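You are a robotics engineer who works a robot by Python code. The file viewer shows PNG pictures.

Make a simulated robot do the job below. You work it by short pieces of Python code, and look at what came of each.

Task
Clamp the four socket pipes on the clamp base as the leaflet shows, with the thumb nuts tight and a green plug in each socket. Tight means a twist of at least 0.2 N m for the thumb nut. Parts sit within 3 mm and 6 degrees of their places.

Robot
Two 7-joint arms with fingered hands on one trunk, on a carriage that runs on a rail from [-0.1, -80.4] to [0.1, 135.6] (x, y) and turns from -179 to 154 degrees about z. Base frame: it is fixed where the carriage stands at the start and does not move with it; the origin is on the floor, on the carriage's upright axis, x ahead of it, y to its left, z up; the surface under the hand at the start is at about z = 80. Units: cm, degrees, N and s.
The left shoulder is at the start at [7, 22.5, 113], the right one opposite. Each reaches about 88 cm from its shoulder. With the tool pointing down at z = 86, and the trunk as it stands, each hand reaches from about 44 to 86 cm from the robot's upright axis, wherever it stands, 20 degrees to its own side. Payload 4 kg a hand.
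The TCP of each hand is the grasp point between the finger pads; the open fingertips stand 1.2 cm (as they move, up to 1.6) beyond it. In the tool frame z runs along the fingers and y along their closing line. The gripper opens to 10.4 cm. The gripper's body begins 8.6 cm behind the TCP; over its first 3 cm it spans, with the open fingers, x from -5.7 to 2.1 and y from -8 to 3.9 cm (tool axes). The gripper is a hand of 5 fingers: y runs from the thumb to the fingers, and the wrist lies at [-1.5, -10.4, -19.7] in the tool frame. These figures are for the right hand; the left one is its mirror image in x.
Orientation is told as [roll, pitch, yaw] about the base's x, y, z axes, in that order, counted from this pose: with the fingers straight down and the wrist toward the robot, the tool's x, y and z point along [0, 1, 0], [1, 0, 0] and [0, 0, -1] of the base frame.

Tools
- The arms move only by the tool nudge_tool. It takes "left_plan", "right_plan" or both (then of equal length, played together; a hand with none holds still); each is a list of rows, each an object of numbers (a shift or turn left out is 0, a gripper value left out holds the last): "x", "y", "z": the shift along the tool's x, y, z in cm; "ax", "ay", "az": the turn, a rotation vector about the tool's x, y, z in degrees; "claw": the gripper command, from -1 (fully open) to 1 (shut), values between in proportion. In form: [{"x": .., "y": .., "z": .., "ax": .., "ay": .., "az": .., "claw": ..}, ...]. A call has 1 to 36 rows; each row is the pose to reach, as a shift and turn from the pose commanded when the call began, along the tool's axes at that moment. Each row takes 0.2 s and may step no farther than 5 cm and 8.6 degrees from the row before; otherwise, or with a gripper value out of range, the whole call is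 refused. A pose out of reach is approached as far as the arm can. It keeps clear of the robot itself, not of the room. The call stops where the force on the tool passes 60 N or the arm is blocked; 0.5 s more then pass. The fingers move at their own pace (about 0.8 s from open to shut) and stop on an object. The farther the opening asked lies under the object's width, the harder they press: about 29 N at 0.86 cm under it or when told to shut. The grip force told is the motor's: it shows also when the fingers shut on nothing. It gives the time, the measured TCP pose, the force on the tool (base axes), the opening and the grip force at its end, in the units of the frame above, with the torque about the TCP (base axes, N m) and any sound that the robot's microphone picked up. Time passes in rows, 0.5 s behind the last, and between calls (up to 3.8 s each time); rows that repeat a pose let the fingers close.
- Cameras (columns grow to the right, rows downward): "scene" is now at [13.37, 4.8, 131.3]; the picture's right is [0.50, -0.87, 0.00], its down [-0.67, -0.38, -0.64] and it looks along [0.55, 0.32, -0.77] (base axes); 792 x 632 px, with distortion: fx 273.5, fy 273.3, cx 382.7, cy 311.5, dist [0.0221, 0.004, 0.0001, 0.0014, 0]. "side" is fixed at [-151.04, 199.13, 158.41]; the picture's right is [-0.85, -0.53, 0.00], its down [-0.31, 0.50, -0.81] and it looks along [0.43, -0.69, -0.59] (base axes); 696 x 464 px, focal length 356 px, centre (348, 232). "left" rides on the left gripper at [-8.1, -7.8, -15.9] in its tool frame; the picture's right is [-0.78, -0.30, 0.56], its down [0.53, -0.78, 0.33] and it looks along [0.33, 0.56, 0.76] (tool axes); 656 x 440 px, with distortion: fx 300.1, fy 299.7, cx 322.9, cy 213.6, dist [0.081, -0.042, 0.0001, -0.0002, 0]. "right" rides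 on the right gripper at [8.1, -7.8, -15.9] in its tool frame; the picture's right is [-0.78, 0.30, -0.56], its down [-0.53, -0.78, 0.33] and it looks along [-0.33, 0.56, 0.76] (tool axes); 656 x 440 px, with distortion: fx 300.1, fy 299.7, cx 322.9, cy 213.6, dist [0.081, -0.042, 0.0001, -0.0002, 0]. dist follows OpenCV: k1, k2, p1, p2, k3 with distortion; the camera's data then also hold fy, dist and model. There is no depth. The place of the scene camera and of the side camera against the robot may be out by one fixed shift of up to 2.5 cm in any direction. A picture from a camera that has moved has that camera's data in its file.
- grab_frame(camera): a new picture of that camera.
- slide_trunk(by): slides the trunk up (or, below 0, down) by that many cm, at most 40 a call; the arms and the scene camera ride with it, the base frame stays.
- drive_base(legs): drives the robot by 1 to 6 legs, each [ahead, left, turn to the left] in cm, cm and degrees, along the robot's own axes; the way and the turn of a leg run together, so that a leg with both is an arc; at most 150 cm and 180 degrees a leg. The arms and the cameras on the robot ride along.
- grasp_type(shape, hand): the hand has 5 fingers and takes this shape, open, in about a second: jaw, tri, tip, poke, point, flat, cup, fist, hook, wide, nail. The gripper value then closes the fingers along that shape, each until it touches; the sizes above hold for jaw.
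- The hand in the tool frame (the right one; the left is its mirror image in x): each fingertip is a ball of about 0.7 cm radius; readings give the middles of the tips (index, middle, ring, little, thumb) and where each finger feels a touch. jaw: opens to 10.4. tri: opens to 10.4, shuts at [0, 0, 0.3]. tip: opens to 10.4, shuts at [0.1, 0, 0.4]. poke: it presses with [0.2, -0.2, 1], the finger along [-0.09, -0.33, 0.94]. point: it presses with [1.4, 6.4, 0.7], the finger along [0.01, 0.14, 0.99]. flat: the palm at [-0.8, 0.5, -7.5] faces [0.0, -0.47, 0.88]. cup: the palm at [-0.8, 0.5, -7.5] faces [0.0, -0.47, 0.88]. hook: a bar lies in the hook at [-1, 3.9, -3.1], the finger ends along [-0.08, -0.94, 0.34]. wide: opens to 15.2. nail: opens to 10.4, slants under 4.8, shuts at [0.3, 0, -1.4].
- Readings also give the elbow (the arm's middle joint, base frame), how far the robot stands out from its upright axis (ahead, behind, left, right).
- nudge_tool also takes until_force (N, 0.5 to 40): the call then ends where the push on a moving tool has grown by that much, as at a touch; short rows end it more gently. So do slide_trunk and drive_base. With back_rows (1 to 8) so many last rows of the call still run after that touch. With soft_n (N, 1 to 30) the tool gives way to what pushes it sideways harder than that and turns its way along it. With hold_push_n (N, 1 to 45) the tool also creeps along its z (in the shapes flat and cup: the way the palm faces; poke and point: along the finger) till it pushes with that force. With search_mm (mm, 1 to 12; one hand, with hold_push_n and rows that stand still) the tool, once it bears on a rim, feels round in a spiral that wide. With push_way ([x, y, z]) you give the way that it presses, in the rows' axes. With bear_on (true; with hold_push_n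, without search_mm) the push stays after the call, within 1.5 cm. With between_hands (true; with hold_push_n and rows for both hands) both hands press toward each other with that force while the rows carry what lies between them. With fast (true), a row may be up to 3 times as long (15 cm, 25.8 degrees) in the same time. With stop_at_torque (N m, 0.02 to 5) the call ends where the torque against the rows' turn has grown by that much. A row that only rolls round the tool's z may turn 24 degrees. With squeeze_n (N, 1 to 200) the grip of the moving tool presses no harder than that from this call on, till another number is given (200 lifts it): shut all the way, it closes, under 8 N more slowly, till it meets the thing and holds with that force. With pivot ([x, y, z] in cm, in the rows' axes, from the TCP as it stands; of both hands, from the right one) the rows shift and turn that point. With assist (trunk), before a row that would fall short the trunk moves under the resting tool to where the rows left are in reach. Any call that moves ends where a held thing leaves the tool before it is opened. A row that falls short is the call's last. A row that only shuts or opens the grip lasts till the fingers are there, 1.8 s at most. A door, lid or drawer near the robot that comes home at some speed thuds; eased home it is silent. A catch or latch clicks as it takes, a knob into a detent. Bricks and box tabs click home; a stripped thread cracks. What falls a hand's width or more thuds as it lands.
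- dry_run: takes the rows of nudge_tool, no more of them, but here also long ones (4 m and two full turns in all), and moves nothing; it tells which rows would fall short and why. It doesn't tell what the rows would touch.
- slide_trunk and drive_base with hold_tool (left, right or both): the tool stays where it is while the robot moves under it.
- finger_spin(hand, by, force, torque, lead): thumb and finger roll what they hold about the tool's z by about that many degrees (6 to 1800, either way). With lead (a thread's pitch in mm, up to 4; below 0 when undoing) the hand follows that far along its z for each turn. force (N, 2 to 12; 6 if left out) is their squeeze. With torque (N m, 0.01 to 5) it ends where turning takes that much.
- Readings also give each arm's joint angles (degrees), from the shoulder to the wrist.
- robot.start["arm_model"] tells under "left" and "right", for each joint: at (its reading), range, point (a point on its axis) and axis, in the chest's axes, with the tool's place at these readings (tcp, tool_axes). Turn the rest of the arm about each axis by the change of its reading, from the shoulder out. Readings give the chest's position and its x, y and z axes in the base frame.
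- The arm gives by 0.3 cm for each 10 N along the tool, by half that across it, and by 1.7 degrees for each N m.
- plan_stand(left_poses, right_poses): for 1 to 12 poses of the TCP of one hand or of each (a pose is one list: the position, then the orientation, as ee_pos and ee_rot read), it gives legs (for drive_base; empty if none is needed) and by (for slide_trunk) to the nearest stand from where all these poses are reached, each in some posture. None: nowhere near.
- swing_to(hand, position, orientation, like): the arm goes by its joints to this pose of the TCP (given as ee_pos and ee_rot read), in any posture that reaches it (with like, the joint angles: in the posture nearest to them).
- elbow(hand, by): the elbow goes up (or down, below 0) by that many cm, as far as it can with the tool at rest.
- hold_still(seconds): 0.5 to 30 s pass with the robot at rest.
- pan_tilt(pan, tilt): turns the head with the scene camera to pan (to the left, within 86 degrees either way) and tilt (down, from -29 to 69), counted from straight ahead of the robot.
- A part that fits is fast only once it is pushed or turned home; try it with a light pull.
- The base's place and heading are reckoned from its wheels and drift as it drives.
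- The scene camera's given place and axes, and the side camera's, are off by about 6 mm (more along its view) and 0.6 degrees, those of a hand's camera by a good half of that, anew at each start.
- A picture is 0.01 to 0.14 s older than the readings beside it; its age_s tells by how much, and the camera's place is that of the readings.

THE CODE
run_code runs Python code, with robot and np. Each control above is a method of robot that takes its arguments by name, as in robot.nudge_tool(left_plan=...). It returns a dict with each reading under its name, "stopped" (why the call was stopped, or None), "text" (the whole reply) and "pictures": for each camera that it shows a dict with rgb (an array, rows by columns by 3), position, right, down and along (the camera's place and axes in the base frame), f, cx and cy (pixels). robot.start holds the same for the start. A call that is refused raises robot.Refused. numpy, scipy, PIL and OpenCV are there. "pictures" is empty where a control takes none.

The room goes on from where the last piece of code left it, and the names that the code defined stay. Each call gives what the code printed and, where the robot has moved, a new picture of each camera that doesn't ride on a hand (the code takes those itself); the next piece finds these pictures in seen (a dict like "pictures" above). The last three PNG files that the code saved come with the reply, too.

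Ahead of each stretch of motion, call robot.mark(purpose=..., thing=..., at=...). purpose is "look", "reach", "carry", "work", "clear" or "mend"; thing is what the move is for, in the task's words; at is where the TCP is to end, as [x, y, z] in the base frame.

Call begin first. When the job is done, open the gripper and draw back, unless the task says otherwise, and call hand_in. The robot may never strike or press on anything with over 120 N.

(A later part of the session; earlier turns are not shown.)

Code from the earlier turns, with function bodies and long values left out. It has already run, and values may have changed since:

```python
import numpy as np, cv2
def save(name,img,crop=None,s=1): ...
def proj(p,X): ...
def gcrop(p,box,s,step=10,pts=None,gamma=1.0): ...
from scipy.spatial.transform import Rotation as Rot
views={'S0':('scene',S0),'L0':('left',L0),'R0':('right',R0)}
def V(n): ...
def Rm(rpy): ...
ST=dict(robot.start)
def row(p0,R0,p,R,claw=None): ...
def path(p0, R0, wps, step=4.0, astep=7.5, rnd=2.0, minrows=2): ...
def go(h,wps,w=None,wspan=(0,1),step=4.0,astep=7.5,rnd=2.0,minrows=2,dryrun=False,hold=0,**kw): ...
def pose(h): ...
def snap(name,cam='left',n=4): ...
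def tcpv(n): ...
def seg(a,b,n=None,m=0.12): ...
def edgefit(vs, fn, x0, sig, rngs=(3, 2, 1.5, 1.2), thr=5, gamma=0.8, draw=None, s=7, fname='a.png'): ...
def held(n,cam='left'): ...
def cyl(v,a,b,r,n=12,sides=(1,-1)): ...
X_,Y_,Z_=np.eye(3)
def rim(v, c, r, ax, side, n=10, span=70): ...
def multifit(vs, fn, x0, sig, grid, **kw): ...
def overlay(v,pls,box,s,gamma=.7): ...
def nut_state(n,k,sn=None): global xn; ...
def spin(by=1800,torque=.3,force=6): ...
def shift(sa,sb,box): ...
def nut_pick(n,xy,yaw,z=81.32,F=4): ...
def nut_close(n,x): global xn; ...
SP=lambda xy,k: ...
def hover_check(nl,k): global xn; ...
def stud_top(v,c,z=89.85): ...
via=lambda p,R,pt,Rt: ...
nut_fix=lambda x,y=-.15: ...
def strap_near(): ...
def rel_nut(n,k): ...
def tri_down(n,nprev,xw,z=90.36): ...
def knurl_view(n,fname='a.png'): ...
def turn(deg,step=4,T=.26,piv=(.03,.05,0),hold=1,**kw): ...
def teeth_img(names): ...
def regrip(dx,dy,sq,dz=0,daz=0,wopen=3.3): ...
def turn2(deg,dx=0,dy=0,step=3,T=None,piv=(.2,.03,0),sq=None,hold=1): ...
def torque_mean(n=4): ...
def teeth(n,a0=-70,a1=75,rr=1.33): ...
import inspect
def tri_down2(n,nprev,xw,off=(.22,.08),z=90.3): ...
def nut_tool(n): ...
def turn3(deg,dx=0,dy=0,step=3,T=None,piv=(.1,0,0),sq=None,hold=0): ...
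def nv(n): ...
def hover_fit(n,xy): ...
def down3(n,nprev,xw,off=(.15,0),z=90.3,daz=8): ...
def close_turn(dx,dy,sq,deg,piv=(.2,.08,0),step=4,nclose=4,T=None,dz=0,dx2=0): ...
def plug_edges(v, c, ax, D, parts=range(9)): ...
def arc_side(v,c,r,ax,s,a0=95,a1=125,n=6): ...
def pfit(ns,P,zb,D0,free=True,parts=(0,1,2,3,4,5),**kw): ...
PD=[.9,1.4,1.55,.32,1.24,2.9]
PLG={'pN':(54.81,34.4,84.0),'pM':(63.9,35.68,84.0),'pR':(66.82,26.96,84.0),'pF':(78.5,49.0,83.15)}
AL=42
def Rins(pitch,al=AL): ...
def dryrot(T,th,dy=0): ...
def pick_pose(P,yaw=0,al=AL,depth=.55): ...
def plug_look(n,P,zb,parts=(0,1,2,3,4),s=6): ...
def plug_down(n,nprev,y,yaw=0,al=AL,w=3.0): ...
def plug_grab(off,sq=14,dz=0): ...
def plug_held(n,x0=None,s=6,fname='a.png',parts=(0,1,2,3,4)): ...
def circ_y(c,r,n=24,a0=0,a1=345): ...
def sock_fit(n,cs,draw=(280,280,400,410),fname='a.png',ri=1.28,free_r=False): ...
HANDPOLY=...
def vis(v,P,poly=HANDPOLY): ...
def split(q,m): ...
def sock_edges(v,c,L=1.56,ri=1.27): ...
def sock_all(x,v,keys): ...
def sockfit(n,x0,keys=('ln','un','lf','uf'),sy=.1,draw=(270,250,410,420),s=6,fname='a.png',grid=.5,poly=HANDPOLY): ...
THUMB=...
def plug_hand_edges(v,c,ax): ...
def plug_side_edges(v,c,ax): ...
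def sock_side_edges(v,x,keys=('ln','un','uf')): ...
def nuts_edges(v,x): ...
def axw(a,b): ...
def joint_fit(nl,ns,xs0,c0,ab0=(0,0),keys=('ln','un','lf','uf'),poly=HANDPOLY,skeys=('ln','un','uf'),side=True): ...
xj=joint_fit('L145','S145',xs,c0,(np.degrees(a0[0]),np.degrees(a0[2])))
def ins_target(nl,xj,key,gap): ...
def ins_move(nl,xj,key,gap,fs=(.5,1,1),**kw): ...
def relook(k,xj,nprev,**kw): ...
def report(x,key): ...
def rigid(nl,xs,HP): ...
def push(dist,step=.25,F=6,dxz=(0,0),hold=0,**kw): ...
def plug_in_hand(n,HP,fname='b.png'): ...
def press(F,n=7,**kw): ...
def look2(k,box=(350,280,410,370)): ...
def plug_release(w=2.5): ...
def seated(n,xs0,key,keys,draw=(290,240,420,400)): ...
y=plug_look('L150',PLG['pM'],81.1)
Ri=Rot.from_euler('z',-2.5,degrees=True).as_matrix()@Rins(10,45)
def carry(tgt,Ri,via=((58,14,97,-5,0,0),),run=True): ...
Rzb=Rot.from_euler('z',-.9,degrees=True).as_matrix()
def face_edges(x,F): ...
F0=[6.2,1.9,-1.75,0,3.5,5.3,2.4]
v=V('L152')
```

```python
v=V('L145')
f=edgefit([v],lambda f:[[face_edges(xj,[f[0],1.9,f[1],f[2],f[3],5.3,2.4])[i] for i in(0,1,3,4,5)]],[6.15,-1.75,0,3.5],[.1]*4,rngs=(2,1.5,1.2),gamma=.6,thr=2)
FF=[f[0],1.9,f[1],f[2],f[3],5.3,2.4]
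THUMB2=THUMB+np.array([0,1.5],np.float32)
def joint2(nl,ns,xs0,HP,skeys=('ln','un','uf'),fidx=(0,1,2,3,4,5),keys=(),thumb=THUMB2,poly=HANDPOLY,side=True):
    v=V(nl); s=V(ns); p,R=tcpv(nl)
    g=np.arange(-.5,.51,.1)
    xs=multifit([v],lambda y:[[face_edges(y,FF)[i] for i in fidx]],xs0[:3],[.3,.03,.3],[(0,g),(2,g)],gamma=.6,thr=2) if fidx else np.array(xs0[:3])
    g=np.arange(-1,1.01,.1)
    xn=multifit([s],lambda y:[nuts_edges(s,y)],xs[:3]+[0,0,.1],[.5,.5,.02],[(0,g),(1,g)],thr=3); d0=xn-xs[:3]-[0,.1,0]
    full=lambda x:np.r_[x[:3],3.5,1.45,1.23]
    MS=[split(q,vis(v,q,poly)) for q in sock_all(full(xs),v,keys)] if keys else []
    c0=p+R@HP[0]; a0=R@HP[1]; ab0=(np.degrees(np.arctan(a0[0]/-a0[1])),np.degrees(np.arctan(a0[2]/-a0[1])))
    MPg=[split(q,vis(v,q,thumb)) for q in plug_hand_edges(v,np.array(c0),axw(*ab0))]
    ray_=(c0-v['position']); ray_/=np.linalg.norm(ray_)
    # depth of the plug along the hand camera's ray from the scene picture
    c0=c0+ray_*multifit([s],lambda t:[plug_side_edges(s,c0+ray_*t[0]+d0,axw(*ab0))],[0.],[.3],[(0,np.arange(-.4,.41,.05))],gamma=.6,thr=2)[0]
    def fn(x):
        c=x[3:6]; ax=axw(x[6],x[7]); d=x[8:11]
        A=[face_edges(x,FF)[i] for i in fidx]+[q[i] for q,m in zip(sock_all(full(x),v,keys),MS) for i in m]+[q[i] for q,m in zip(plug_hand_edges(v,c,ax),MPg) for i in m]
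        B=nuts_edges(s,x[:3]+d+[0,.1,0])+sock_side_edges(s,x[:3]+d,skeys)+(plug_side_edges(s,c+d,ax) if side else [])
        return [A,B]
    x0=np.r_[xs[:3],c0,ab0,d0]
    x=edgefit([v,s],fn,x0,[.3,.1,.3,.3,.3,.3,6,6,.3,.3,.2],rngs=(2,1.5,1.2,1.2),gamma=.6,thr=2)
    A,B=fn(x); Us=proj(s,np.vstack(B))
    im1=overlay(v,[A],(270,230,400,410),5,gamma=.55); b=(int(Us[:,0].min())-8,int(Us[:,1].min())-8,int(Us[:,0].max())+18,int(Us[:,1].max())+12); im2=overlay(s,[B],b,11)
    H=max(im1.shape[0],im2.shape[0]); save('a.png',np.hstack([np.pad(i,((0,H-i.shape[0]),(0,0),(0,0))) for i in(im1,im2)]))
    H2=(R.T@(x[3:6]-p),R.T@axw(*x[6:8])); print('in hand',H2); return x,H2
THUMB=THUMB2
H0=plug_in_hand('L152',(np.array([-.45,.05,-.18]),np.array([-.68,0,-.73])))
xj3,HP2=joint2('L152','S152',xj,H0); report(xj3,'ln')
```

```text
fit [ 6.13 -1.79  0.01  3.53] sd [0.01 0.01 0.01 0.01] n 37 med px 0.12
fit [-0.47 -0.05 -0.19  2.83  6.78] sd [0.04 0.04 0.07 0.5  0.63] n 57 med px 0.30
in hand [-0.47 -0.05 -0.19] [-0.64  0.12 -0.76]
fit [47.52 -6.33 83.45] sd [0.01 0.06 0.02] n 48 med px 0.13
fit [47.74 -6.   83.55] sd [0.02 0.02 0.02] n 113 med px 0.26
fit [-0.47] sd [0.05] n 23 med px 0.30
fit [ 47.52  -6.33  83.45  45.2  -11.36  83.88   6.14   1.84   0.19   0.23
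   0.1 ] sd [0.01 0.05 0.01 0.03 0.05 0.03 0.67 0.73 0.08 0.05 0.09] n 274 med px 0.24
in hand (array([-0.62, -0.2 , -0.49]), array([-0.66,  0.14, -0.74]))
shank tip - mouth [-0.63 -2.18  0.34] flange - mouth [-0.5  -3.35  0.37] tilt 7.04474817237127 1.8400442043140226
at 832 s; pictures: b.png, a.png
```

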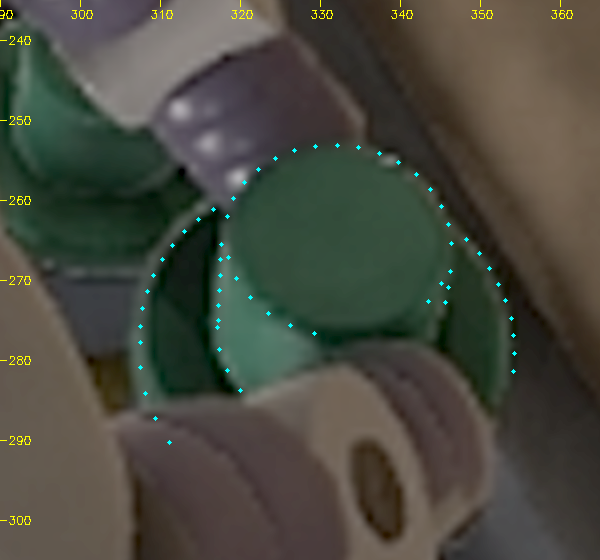

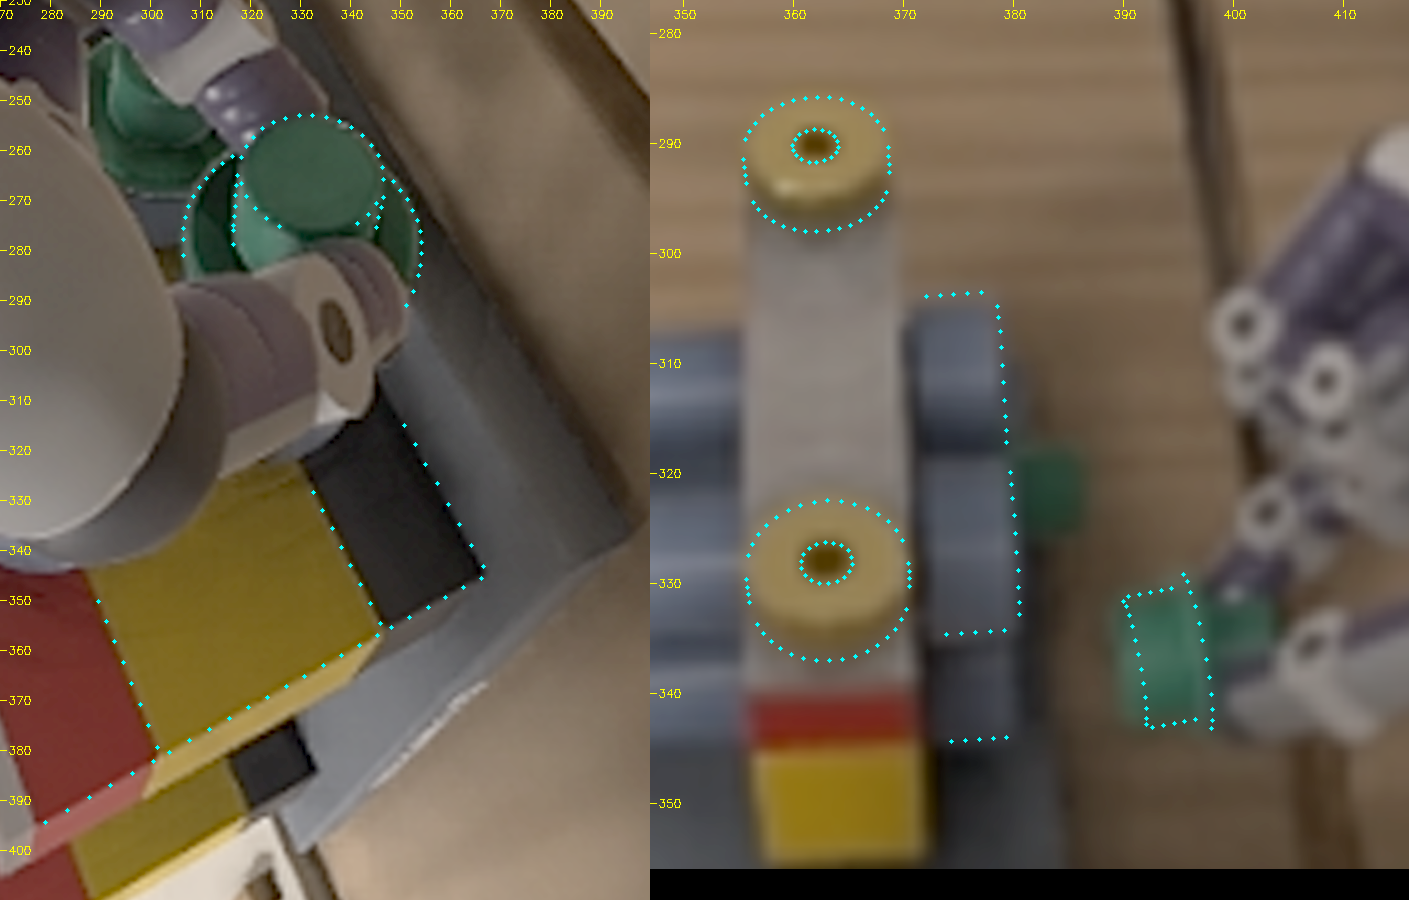

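```python
def green(v,g=260):
    a=v['rgb'].astype(np.float32); q=(a[...,1]-a[...,0])/(a[...,1]+a[...,0]+20)
    q=np.clip(q,-.12,.25); im=np.clip(60+(q+.12)*g*1.8,0,255).astype(np.uint8); w=dict(v); w['rgb']=np.repeat(im[...,None],3,2); return w
def sil(v,c,r,n,k=10,span=65): return rim(v,c,r,n,-1 if (np.array(v['position'])-c)@n>0 else 1,k,span)
def plug_side_edges(v,c,ax):
    rk,hk,rf,tf,rs,H=PD
    return cyl(v,c-ax*(hk+tf+.25),c-ax*(H-.2),rs-.02,5)+[sil(v,c-ax*H,rs-.04,-ax),sil(v,c,rk,ax,6,45)]
def plug_sil_hand(v,c,ax):
    rk,hk,rf,tf,rs,H=PD; ch=.04
    return [rim(v,c-ax*ch,rk-ch*.5,ax,-1,16,70)]+[arc_side(v,c-ax*(hk+ch),rf-ch*.5,ax,s,88,135,9) for s in(1,-1)]
def plug_in_edges(v,c,ax):
    rk,hk,rf,tf,rs,H=PD; ch=.04
    return [rim(v,c-ax*ch,rk-ch*.7,ax,1,14,80)]+cyl(v,c-ax*.3,c-ax*(hk-.1),rk,6)+[rim(v,c-ax*hk,rk,ax,1,14,85)]
def joint3(nl,ns,xs0,HP,skeys=('ln','un','uf'),fidx=(0,1,2,3,4,5),keys=(),thumb=THUMB2,poly=HANDPOLY,knobend=False,sidx=(0,1,2)):
    v=V(nl); s=V(ns); p,R=tcpv(nl); vg,sg=green(v),green(s)
    g=np.arange(-.5,.51,.1)
    xs=multifit([v],lambda y:[[face_edges(y,FF)[i] for i in fidx]],xs0[:3],[.3,.03,.3],[(0,g),(2,g)],gamma=.6,thr=2) if fidx else np.array(xs0[:3])
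    g=np.arange(-1,1.01,.1)
    xn=multifit([s],lambda y:[nuts_edges(s,y)],xs[:3]+[0,0,.1],[.5,.5,.02],[(0,g),(1,g)],thr=3); d0=xn-xs[:3]-[0,.1,0]
    full=lambda x:np.r_[x[:3],3.5,1.45,1.23]
    MS=[split(q,vis(v,q,poly)) for q in sock_all(full(xs),v,keys)] if keys else []
    c0=p+R@HP[0]; a0=R@HP[1]; ab0=(np.degrees(np.arctan(a0[0]/-a0[1])),np.degrees(np.arctan(a0[2]/-a0[1])))
    M1=[split(q,vis(v,q,thumb)) for q in plug_sil_hand(v,np.array(c0),axw(*ab0))]
    M2=[split(q,vis(v,q,thumb)) for q in plug_in_edges(v,np.array(c0),axw(*ab0))]
    def fn(x):
        c=x[3:6]; ax=axw(x[6],x[7]); d=x[8:11]
        A=[face_edges(x,FF)[i] for i in fidx]+[q[i] for q,m in zip(sock_all(full(x),v,keys),MS) for i in m]+[q[i] for q,m in zip(plug_in_edges(v,c,ax),M2) for i in m]
        A2=[q[i] for q,m in zip(plug_sil_hand(v,c,ax),M1) for i in m]
        B=nuts_edges(s,x[:3]+d+[0,.1,0])+sock_side_edges(s,x[:3]+d,skeys)
        B2=[plug_side_edges(s,c+d,ax)[i] for i in sidx]
        return [A,A2,B,B2]
    x0=np.r_[xs[:3],c0,ab0,d0]
    x=edgefit([v,vg,s,sg],fn,x0,[.3,.1,.3,.3,.3,.3,5,5,.3,.3,.2],rngs=(3,2,1.5,1.2,1.2),gamma=.6,thr=2)
    A,A2,B,B2=fn(x); Us=proj(s,np.vstack(B+B2))
    im1=overlay(v,[A,A2],(280,235,380,375),6.5,gamma=.55); b=(int(Us[:,0].min())-4,int(Us[:,1].min())-4,int(Us[:,0].max())+16,int(Us[:,1].max())+8); im2=overlay(s,[B,B2],b,12)
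    H=max(im1.shape[0],im2.shape[0]); save('a.png',np.hstack([np.pad(i,((0,H-i.shape[0]),(0,0),(0,0))) for i in(im1,im2)]))
    H2=(R.T@(x[3:6]-p),R.T@axw(*x[6:8])); print('in hand',H2); return x,H2
xj3,HP2=joint3('L152','S152',xj,(np.array([-.47,-.02,-.19]),np.array([-.665,.05,-.745]))); report(xj3,'ln')
save('b.png',np.hstack([gcrop(green(V('L152')),(280,235,380,335),6),gcrop(green(V('S152')),(370,305,420,355),12)]))
```

```text
fit [47.52 -6.33 83.45] sd [0.01 0.06 0.02] n 48 med px 0.13
fit [47.74 -6.   83.55] sd [0.02 0.02 0.02] n 113 med px 0.26
fit [ 47.52  -6.35  83.46  45.29 -11.15  83.83   5.48   5.02   0.18   0.25
   0.1 ] sd [0.01 0.04 0.01 0.03 0.05 0.02 0.77 0.72 0.07 0.04 0.09] n 266 med px 0.20
in hand (array([-0.49, -0.11, -0.32]), array([-0.62,  0.12, -0.77]))
shank tip - mouth [-0.51 -1.95  0.13] flange - mouth [-0.39 -3.13  0.23] tilt 6.378062803843005 5.020758996936129
at 832 s; pictures: a.png, b.png
```

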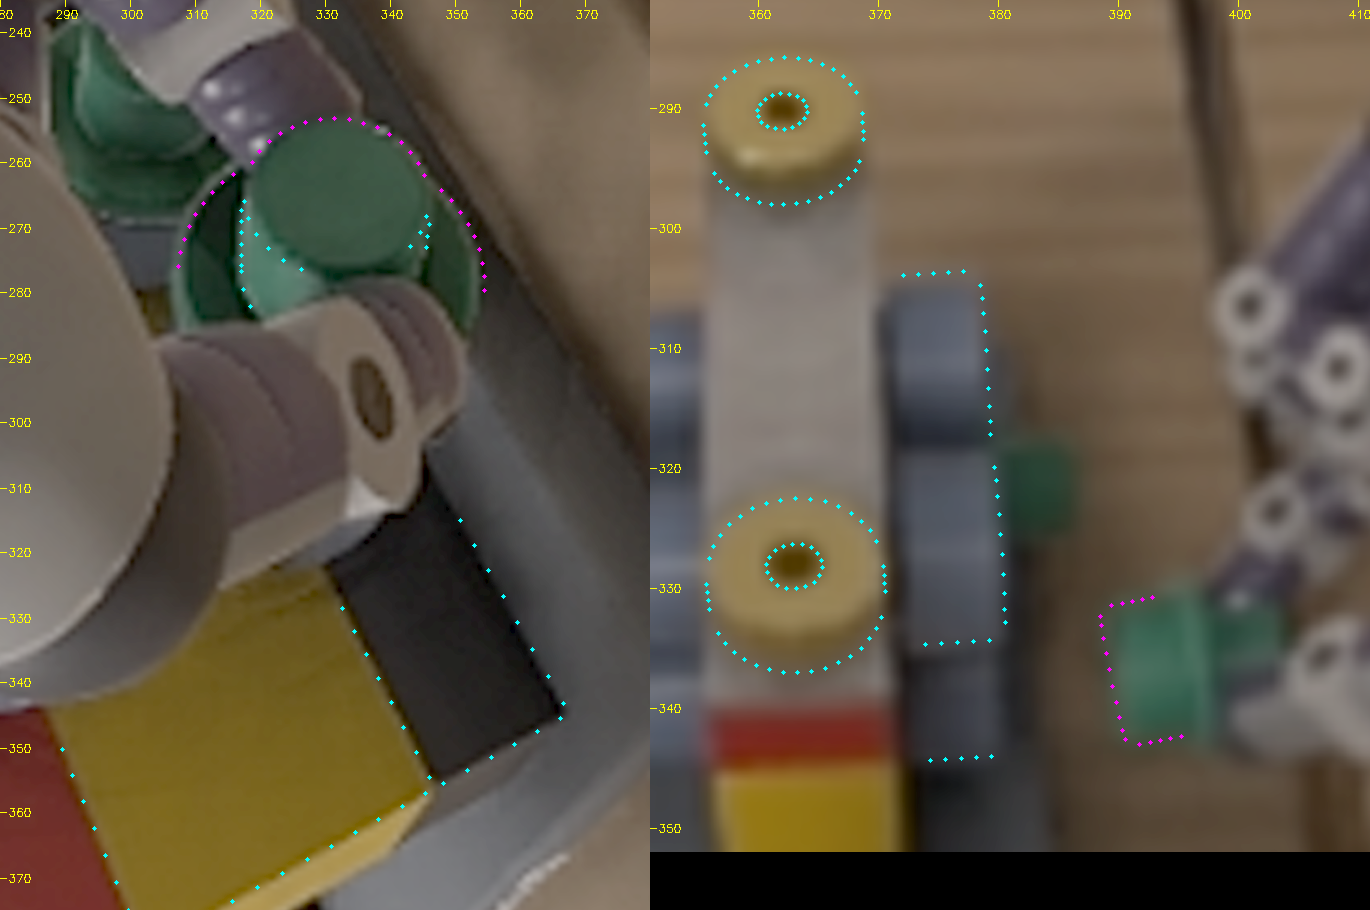

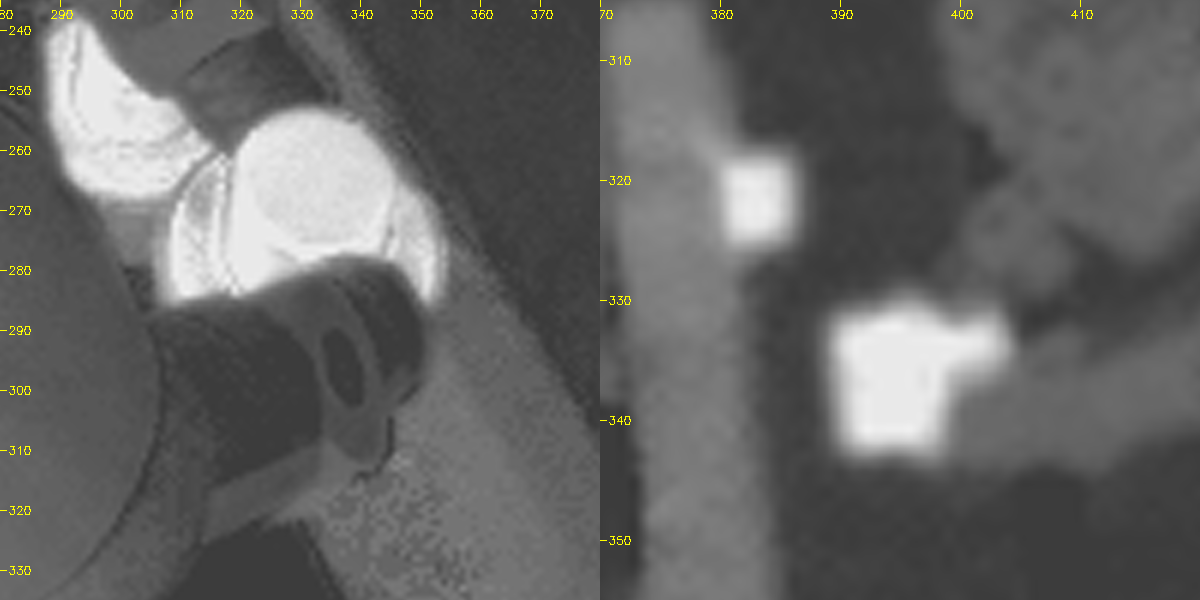

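```python
def pih(n,HP,draw=None,fname='b.png',depth_sig=.05):
    t=held(n); tg=green(t); c0,a0=HP; a0=a0/np.linalg.norm(a0); e1=np.cross(a0,Y_); e1/=np.linalg.norm(e1); e2=np.cross(e1,a0)
    ry=c0-t['position']; ry/=np.linalg.norm(ry); u1=np.cross(ry,Y_); u1/=np.linalg.norm(u1); u2=np.cross(ry,u1)
    axf=lambda x:(lambda a:a/np.linalg.norm(a))(a0+e1*np.radians(x[3])+e2*np.radians(x[4])); cf=lambda x:c0+u1*x[0]+u2*x[1]+ry*x[2]
    M1=[split(q,vis(t,q,THUMB2)) for q in plug_sil_hand(t,c0,a0)]; M2=[split(q,vis(t,q,THUMB2)) for q in plug_in_edges(t,c0,a0)]
    fn=lambda x:[[q[i] for q,m in zip(plug_in_edges(t,cf(x),axf(x)),M2) for i in m]+[q[i] for q,m in zip(plug_sil_hand(t,cf(x),axf(x)),M1) for i in m],[q[i] for q,m in zip(plug_sil_hand(t,cf(x),axf(x)),M1) for i in m]]
    x=edgefit([t,tg],fn,np.zeros(5),[.2,.2,depth_sig,6,6],rngs=(3,2,1.5,1.2,1.2),gamma=.6,thr=2,draw=draw,s=6,fname=fname)
    return cf(x),axf(x)
a=np.radians(AL); AX0=np.array([-np.sin(a),0,-np.cos(a)])
for n,c in(('L142',[-.42,.04,-.22]),('L151',[-.5,.1,-.17]),('L143',[-.32,.15,-.18]),('L145',[-.32,.15,-.18]),('L146',[-.32,.15,-.18]),('L147',[-.4,.15,-.18]),('L152',[-.47,-.05,-.2])):
    print(n,pih(n,(np.array(c),AX0)))
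save('a.png',np.vstack([np.hstack([gcrop(views[n][1],(295,240,365,305),6.5,gamma=.6) for n in ns]) for ns in(('L142','L143','L147'),('L151','L152','L148'))]))
```

```text
fit [-0.02 -0.01 -0.    0.11  0.58] sd [0.01 0.01 0.04 0.34 0.47] n 88 med px 0.12
L142 (array([-0.41,  0.05, -0.23]), array([-0.67,  0.01, -0.74]))
fit [-0.02 -0.01 -0.14 -0.09  1.2 ] sd [0.01 0.01 0.08 0.37 0.48] n 90 med px 0.13
L151 (array([-0.54,  0.05, -0.3 ]), array([-0.67,  0.02, -0.74]))
fit [-0.04  0.    0.02 -4.16  5.53] sd [0.01 0.01 0.05 0.41 0.46] n 88 med px 0.18
L143 (array([-0.28,  0.15, -0.18]), array([-0.72,  0.1 , -0.69]))
fit [-0.   -0.    0.02 -4.06  5.04] sd [0.01 0.01 0.05 0.43 0.56] n 88 med px 0.29
L145 (array([-0.31,  0.16, -0.17]), array([-0.72,  0.09, -0.69]))
fit [ 0.03 -0.02 -0.01 -3.39  5.14] sd [0.01 0.01 0.05 0.49 0.52] n 90 med px 0.27
L146 (array([-0.36,  0.16, -0.18]), array([-0.71,  0.09, -0.7 ]))
fit [-0.02 -0.01  0.05 -4.17  6.26] sd [0.01 0.01 0.11 0.45 0.49] n 88 med px 0.25
L147 (array([-0.36,  0.18, -0.15]), array([-0.72,  0.11, -0.69]))
fit [-0.    0.05 -0.29  1.52  1.35] sd [0.01 0.01 0.09 0.48 0.56] n 80 med px 0.21
L152 (array([-0.57, -0.22, -0.42]), array([-0.65,  0.02, -0.76]))
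at 832 s; pictures: a.png
```

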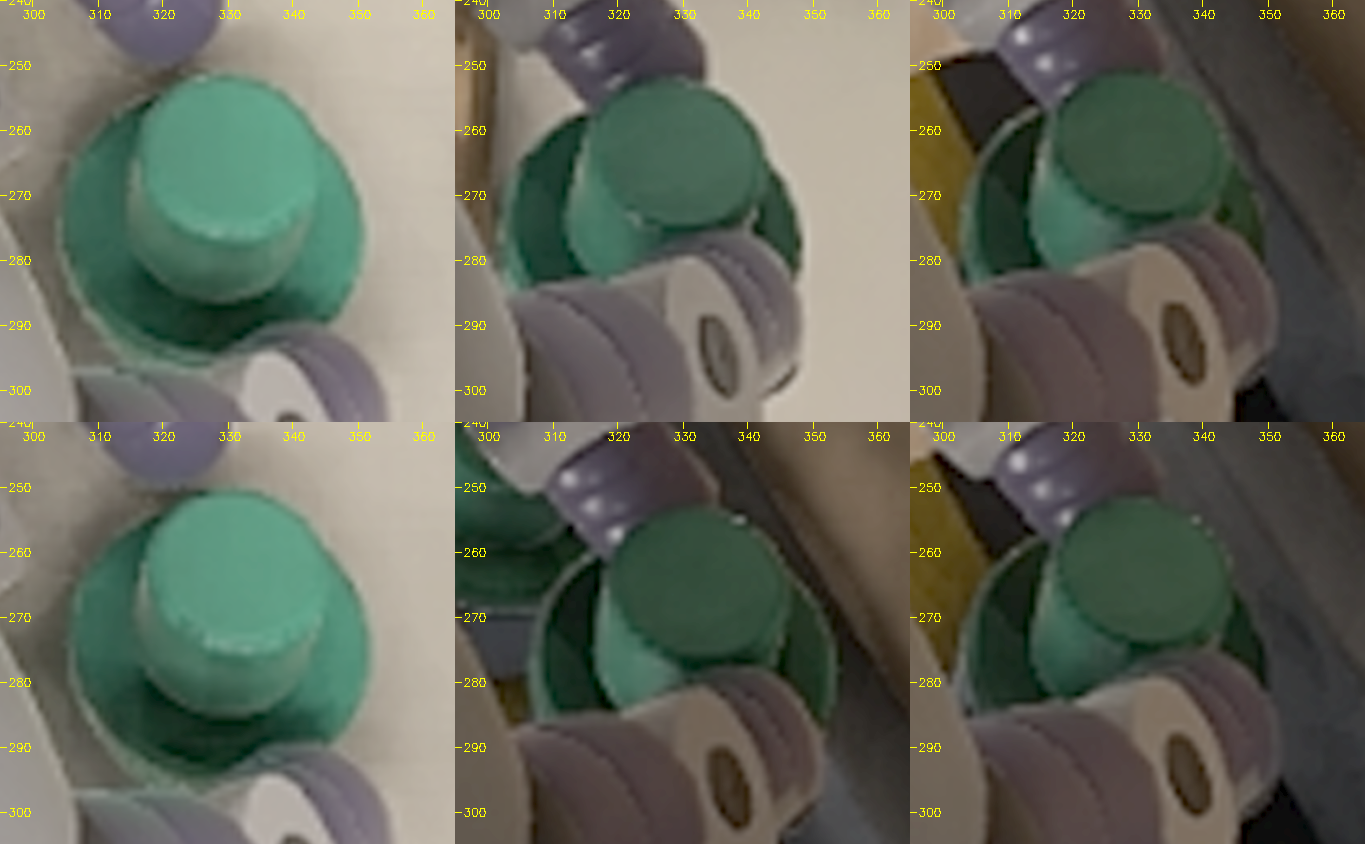

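```python
src=inspect.getsource(joint3).replace("[.3,.1,.3,.3,.3,.3,5,5,.3,.3,.2],rngs=(3,2,1.5,1.2,1.2)","[.3,.25,.3,.3,.3,.3,5,5,.3,.3,.2],rngs=(2,1.5,1.2,1.2)"); exec(src)
H0=pih('L152',(np.array([-.57,-.22,-.42]),np.array([-.65,.02,-.76])),draw=(295,240,365,305),depth_sig=.2); print(H0)
xj3,HP2=joint3('L152','S152',xj+np.r_[0,-.15,np.zeros(10)],H0); report(xj3,'ln')
```

```text
fit [ 0.01 -0.05  0.38  0.97  5.12] sd [0.01 0.01 0.12 0.44 0.49] n 84 med px 0.25
(array([-0.43, -0.02, -0.13]), array([-0.63,  0.11, -0.77]))
fit [47.51 -6.4  83.47] sd [0.01 0.03 0.01] n 48 med px 0.12
fit [47.72 -6.   83.57] sd [0.02 0.02 0.02] n 113 med px 0.27
fit [ 47.52  -6.36  83.46  45.28 -11.17  83.84   5.63   4.86   0.19   0.26
   0.1 ] sd [0.01 0.05 0.01 0.03 0.05 0.03 0.81 0.8  0.07 0.05 0.09] n 266 med px 0.19
in hand (array([-0.5 , -0.12, -0.33]), array([-0.62,  0.12, -0.77]))
shank tip - mouth [-0.52 -1.96  0.14] flange - mouth [-0.4  -3.13  0.24] tilt 6.52661272171022 4.862836025643623
at 832 s; pictures: b.png, a.png
```

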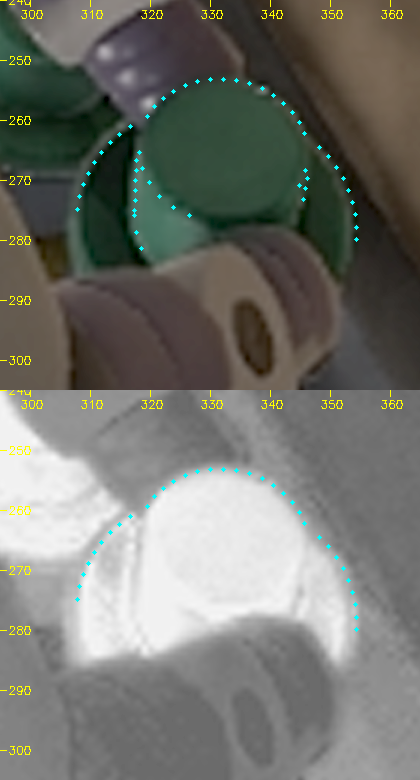

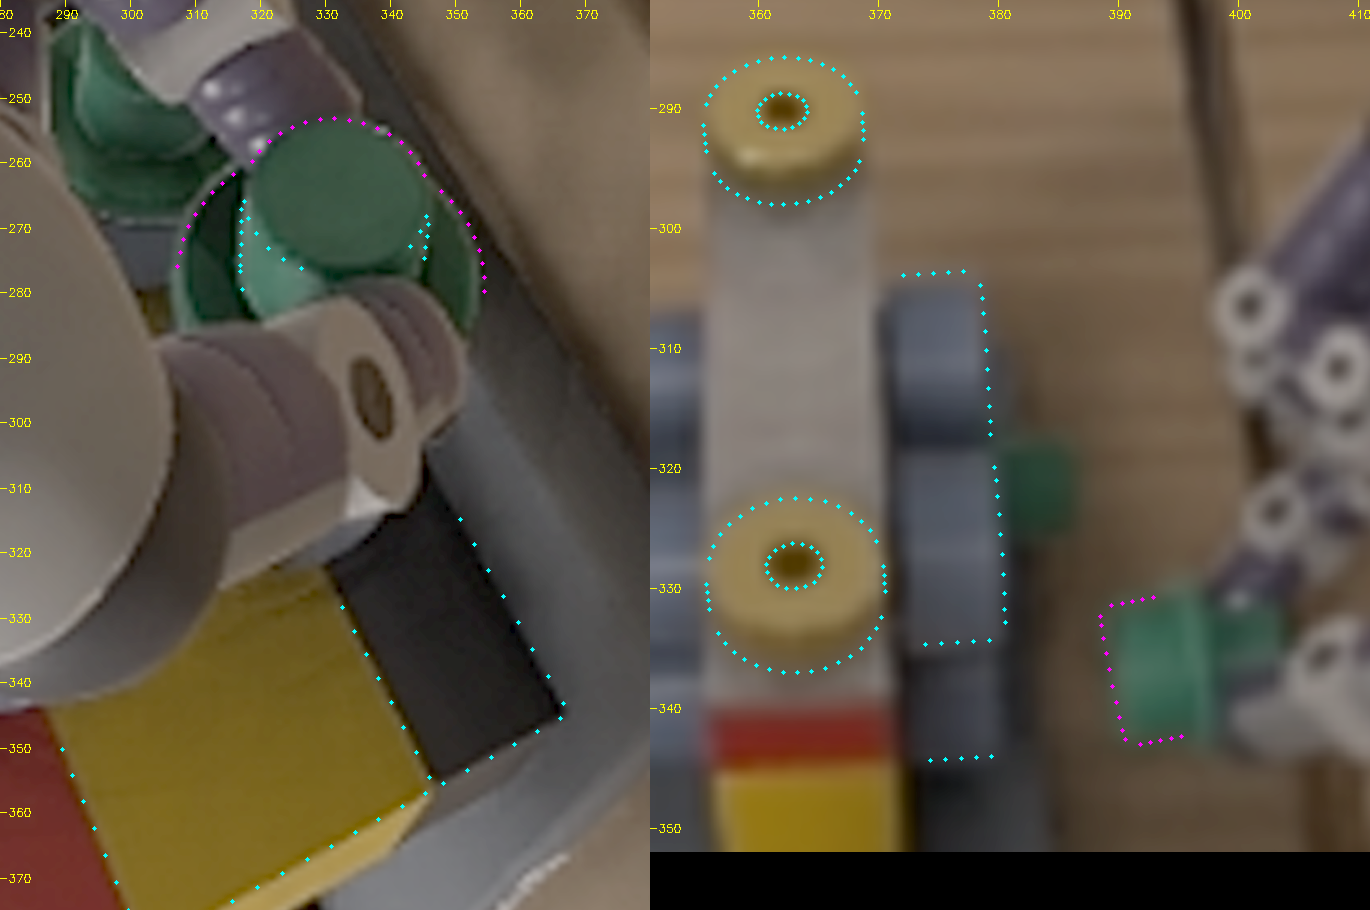

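```python
xa=xj3.copy(); xa[3:8]=[45.23,-11.19,83.81,3.3,3.5]
p,R=tcpv('L152'); HP2=(R.T@(xa[3:6]-p),R.T@axw(*xa[6:8]))
r=ins_move('L152',xa,'ln',.55,fs=(.35,.7,1,1),until_force=3)
snap('L153',n=8); snap('S153','scene',6)
xj4,H3=joint3('L153','S153',xa,HP2,sidx=(0,1)); report(xj4,'ln'); report(rigid('L153',xj4,HP2),'ln')
```

```text
t 833.4 stop: None | pos [46.0, -9.19, 83.57] rot [48.4, 10.0, -5.8] F [-0.5, 0.3, 0.0] T [0.01, 0.0, -0.04] w 1.28 grip 13.9
fit [47.69 -6.26 83.41] sd [0.01 0.05 0.01] n 48 med px 0.12
fit [47.78 -5.99 83.5 ] sd [0.02 0.02 0.02] n 109 med px 0.26
fit [47.69 -6.23 83.4  45.8  -9.65 83.45  0.9  -1.15  0.03  0.14  0.14] sd [0.01 0.05 0.01 0.05 0.09 0.03 0.79 0.68 0.08 0.05 0.1 ] n 254 med px 0.25
in hand (array([-0.5 , -0.13, -0.27]), array([-0.66,  0.12, -0.74]))
shank tip - mouth [ 0.06 -0.55  0.11] flange - mouth [ 0.08 -1.73  0.09] tilt 1.8040803020327414 -1.1450016368621028
shank tip - mouth [ 0.11 -0.62  0.06] flange - mouth [ 0.09 -1.8   0.06] tilt 0.09779894464760319 -0.04722414387084422
at 833 s; pictures: scene, side, a.png
```

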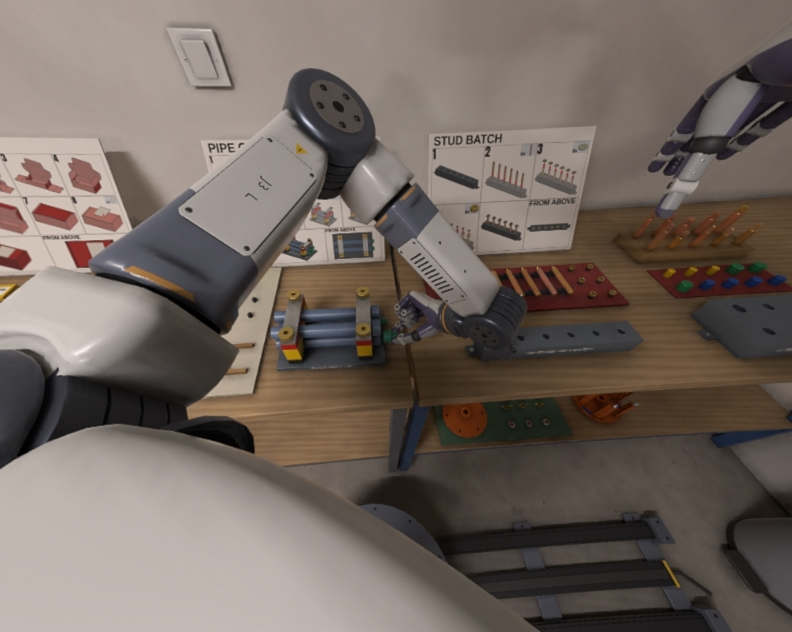

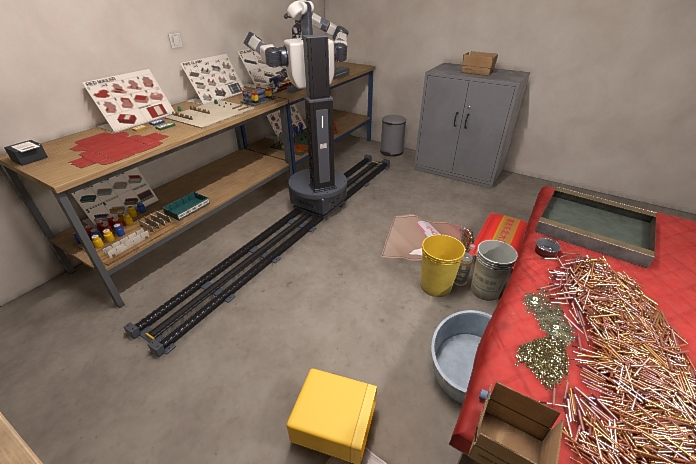

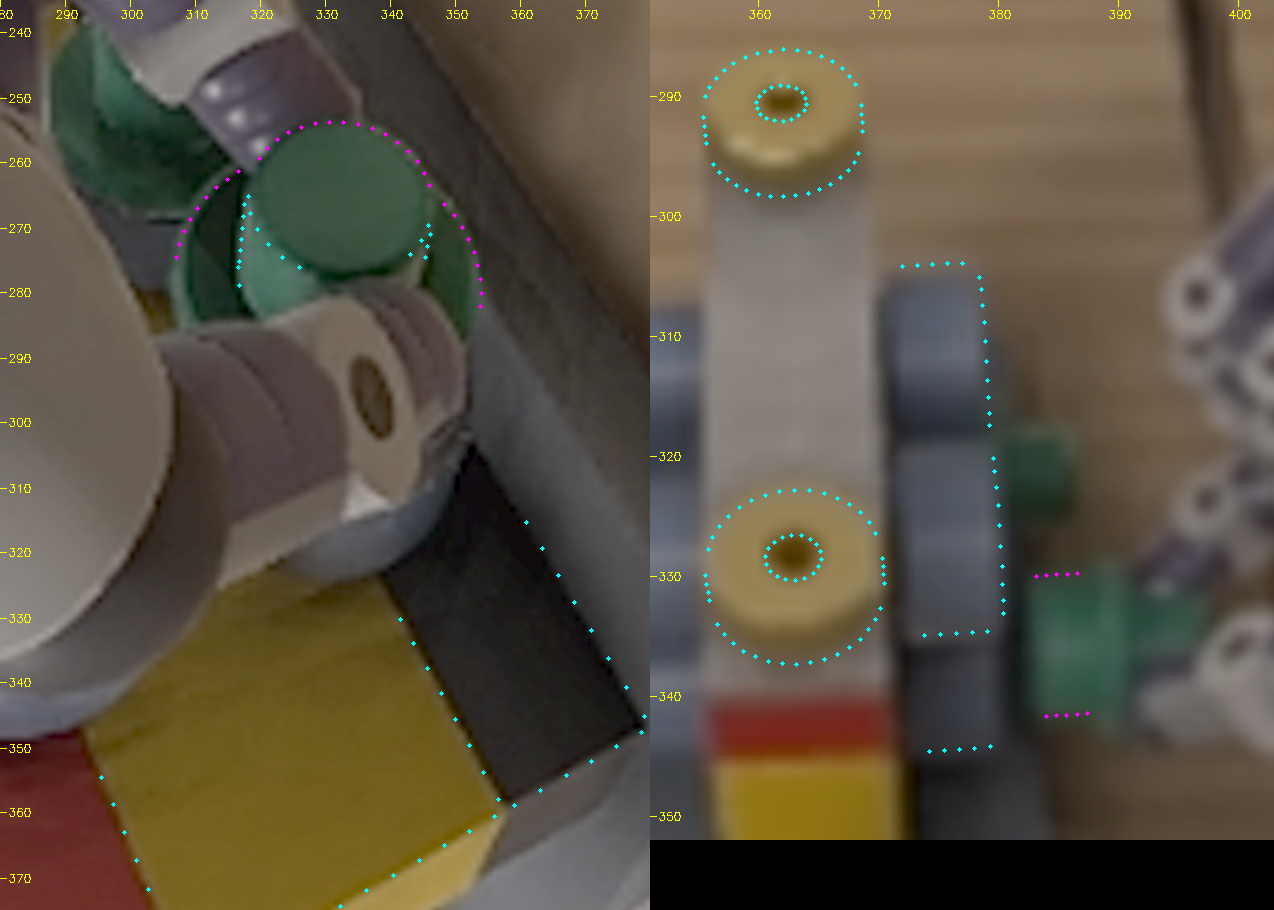

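```python
robot.mark(purpose='work',thing='green plug',at=[45.9,-7.3,83.5])
r=push(1.35,step=.27,F=4,dxz=(-.08,-.07))
if r['stopped'] is None: r=press(8,n=7)
look2(154)
```

```text
t 834.9 stop: None | pos [45.79, -7.78, 83.39] rot [48.8, 10.2, -5.7] F [-1.9, -1.4, 0.4] T [0.03, -0.01, 0.06] w 1.28 grip 13.6
[] [[-0.09, 1.05, 0.44], [0.04, -1.57, 0.37]] [[-0.14, 0.62, 0.45], None, None, None, [0.16, -1.18, 0.42]]
moved [-0.29  1.27 -0.14]
t 836.4 stop: None | pos [45.75, -7.11, 83.35] rot [48.6, 10.0, -5.7] F [-1.6, -7.7, 1.5] T [0.0, 0.04, 0.08] w 1.29 grip 14.5
['heard: snap'] [-1.42, -3.41, 0.4] [[-0.09, 1.05, 0.44], [-0.14, -1.61, 0.36]] [[0.03, 0.84, 0.44], None, None, None, [0.17, -1.4, 0.53]]
moved [0.09 0.81 0.04]
base shift px [-0.24  0.82] bar [-1.83  0.61]
at 836 s; pictures: scene, side, a.png
```

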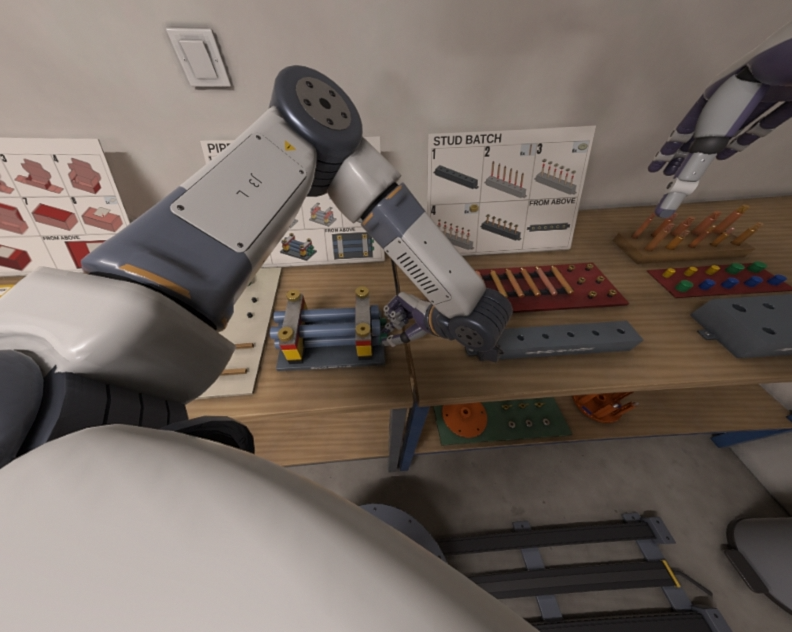

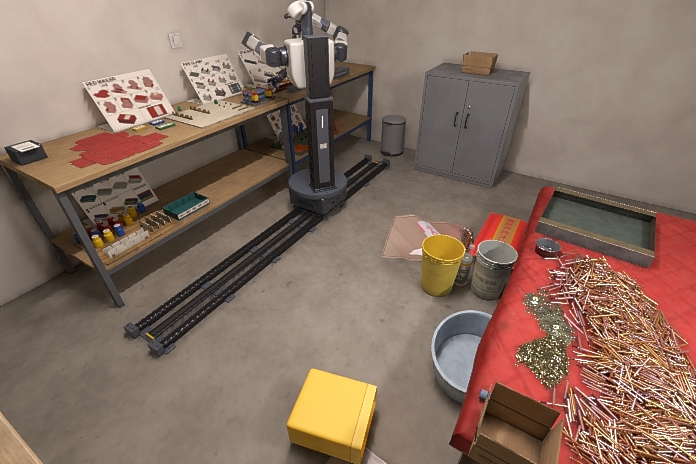

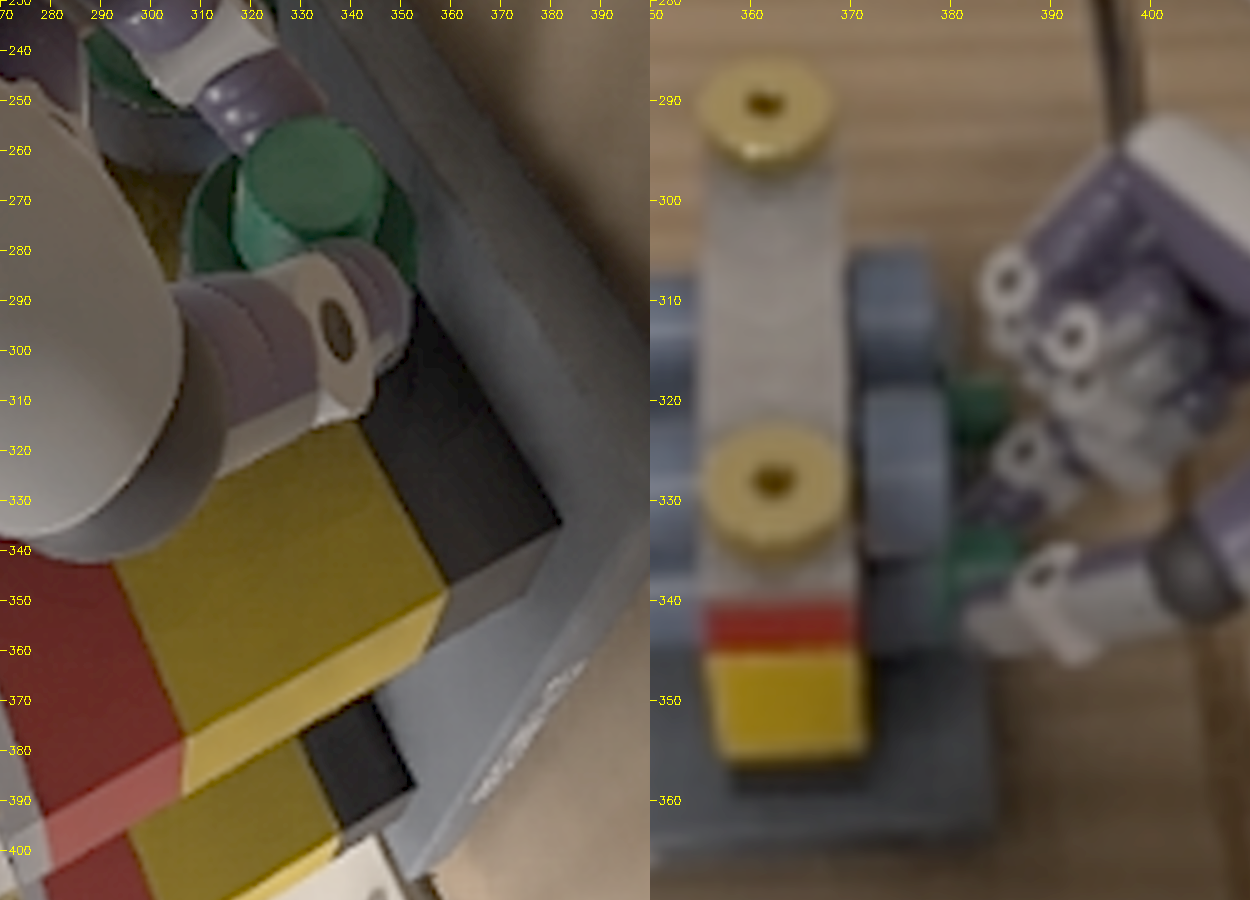

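```python
robot.mark(purpose='clear',thing='green plug',at=[45.7,-10.7,87.4])
r=plug_release(2.4)
look2(155); import shutil; shutil.copy('a.png','b.png')
v=V('L150'); yR=multifit([v],lambda y:[plug_edges(v,y,Z_,PD,(0,1,2,3,4,5))],PLG['pR'],[.3,.3,.03],[(0,np.arange(-.8,.81,.1)),(1,np.arange(-.8,.81,.1))])
robot.mark(purpose='reach',thing='green plug',at=[66.7,27.1,83.6])
pp,Rp=pick_pose(yR)
W=[[48,-11,95.5,38,7,-3],[58,9,97,-3,0,0],(pp+[-.8,-1.5,8],Rp),(pp+[0,0,3.4],Rp)]
go('left',W,rnd=4,dryrun=True)
r=go('left',W,w=3.6,wspan=(0,.5),rnd=4,hold=1); print(ST['left_elbow'])
y=plug_look('L156',yR,81.1)
```

```text
t 839.5 stop: None | pos [45.76, -10.1, 87.53] rot [48.9, 10.0, -5.8] F [0.5, -0.8, -0.3] T [-0.03, 0.0, 0.02] w 2.47 grip 0.2
[]
base shift px [0.3  0.79] bar [-1.09  0.77]
fit [66.77 26.91 83.92] sd [0.03 0.04 0.07] n 68 med px 0.15
16 rows every row is in reach
left fingertips at the last pose, as now bent (base frame): [[68.8, 26.6, 86.3], [66.5, 30.7, 89.4], [66.2, 32.4, 89.0], [66.1, 33.7, 88.7], [64.9, 26.6, 86.3]]
t 843.1 stop: None | pos [66.81, 26.76, 86.35] rot [-42.0, 0.2, -0.3] F [-0.3, -0.9, -0.4] T [0.0, -0.02, 0.0] w 3.51 grip 0.1
[24.72, 44.23, 98.74]
[66.72 26.9  86.4 ] [-41.98   0.24  -0.34] [137.1, 127.7, -127.3, 93.0, 98.0, -51.1, 11.8]
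fit [66.69 27.16 84.  ] sd [0.01 0.01 0.03] n 40 med px 0.16
in tool [ 1.8  -0.02  1.61]
at 843 s; pictures: scene, side, b.png, a.png
```

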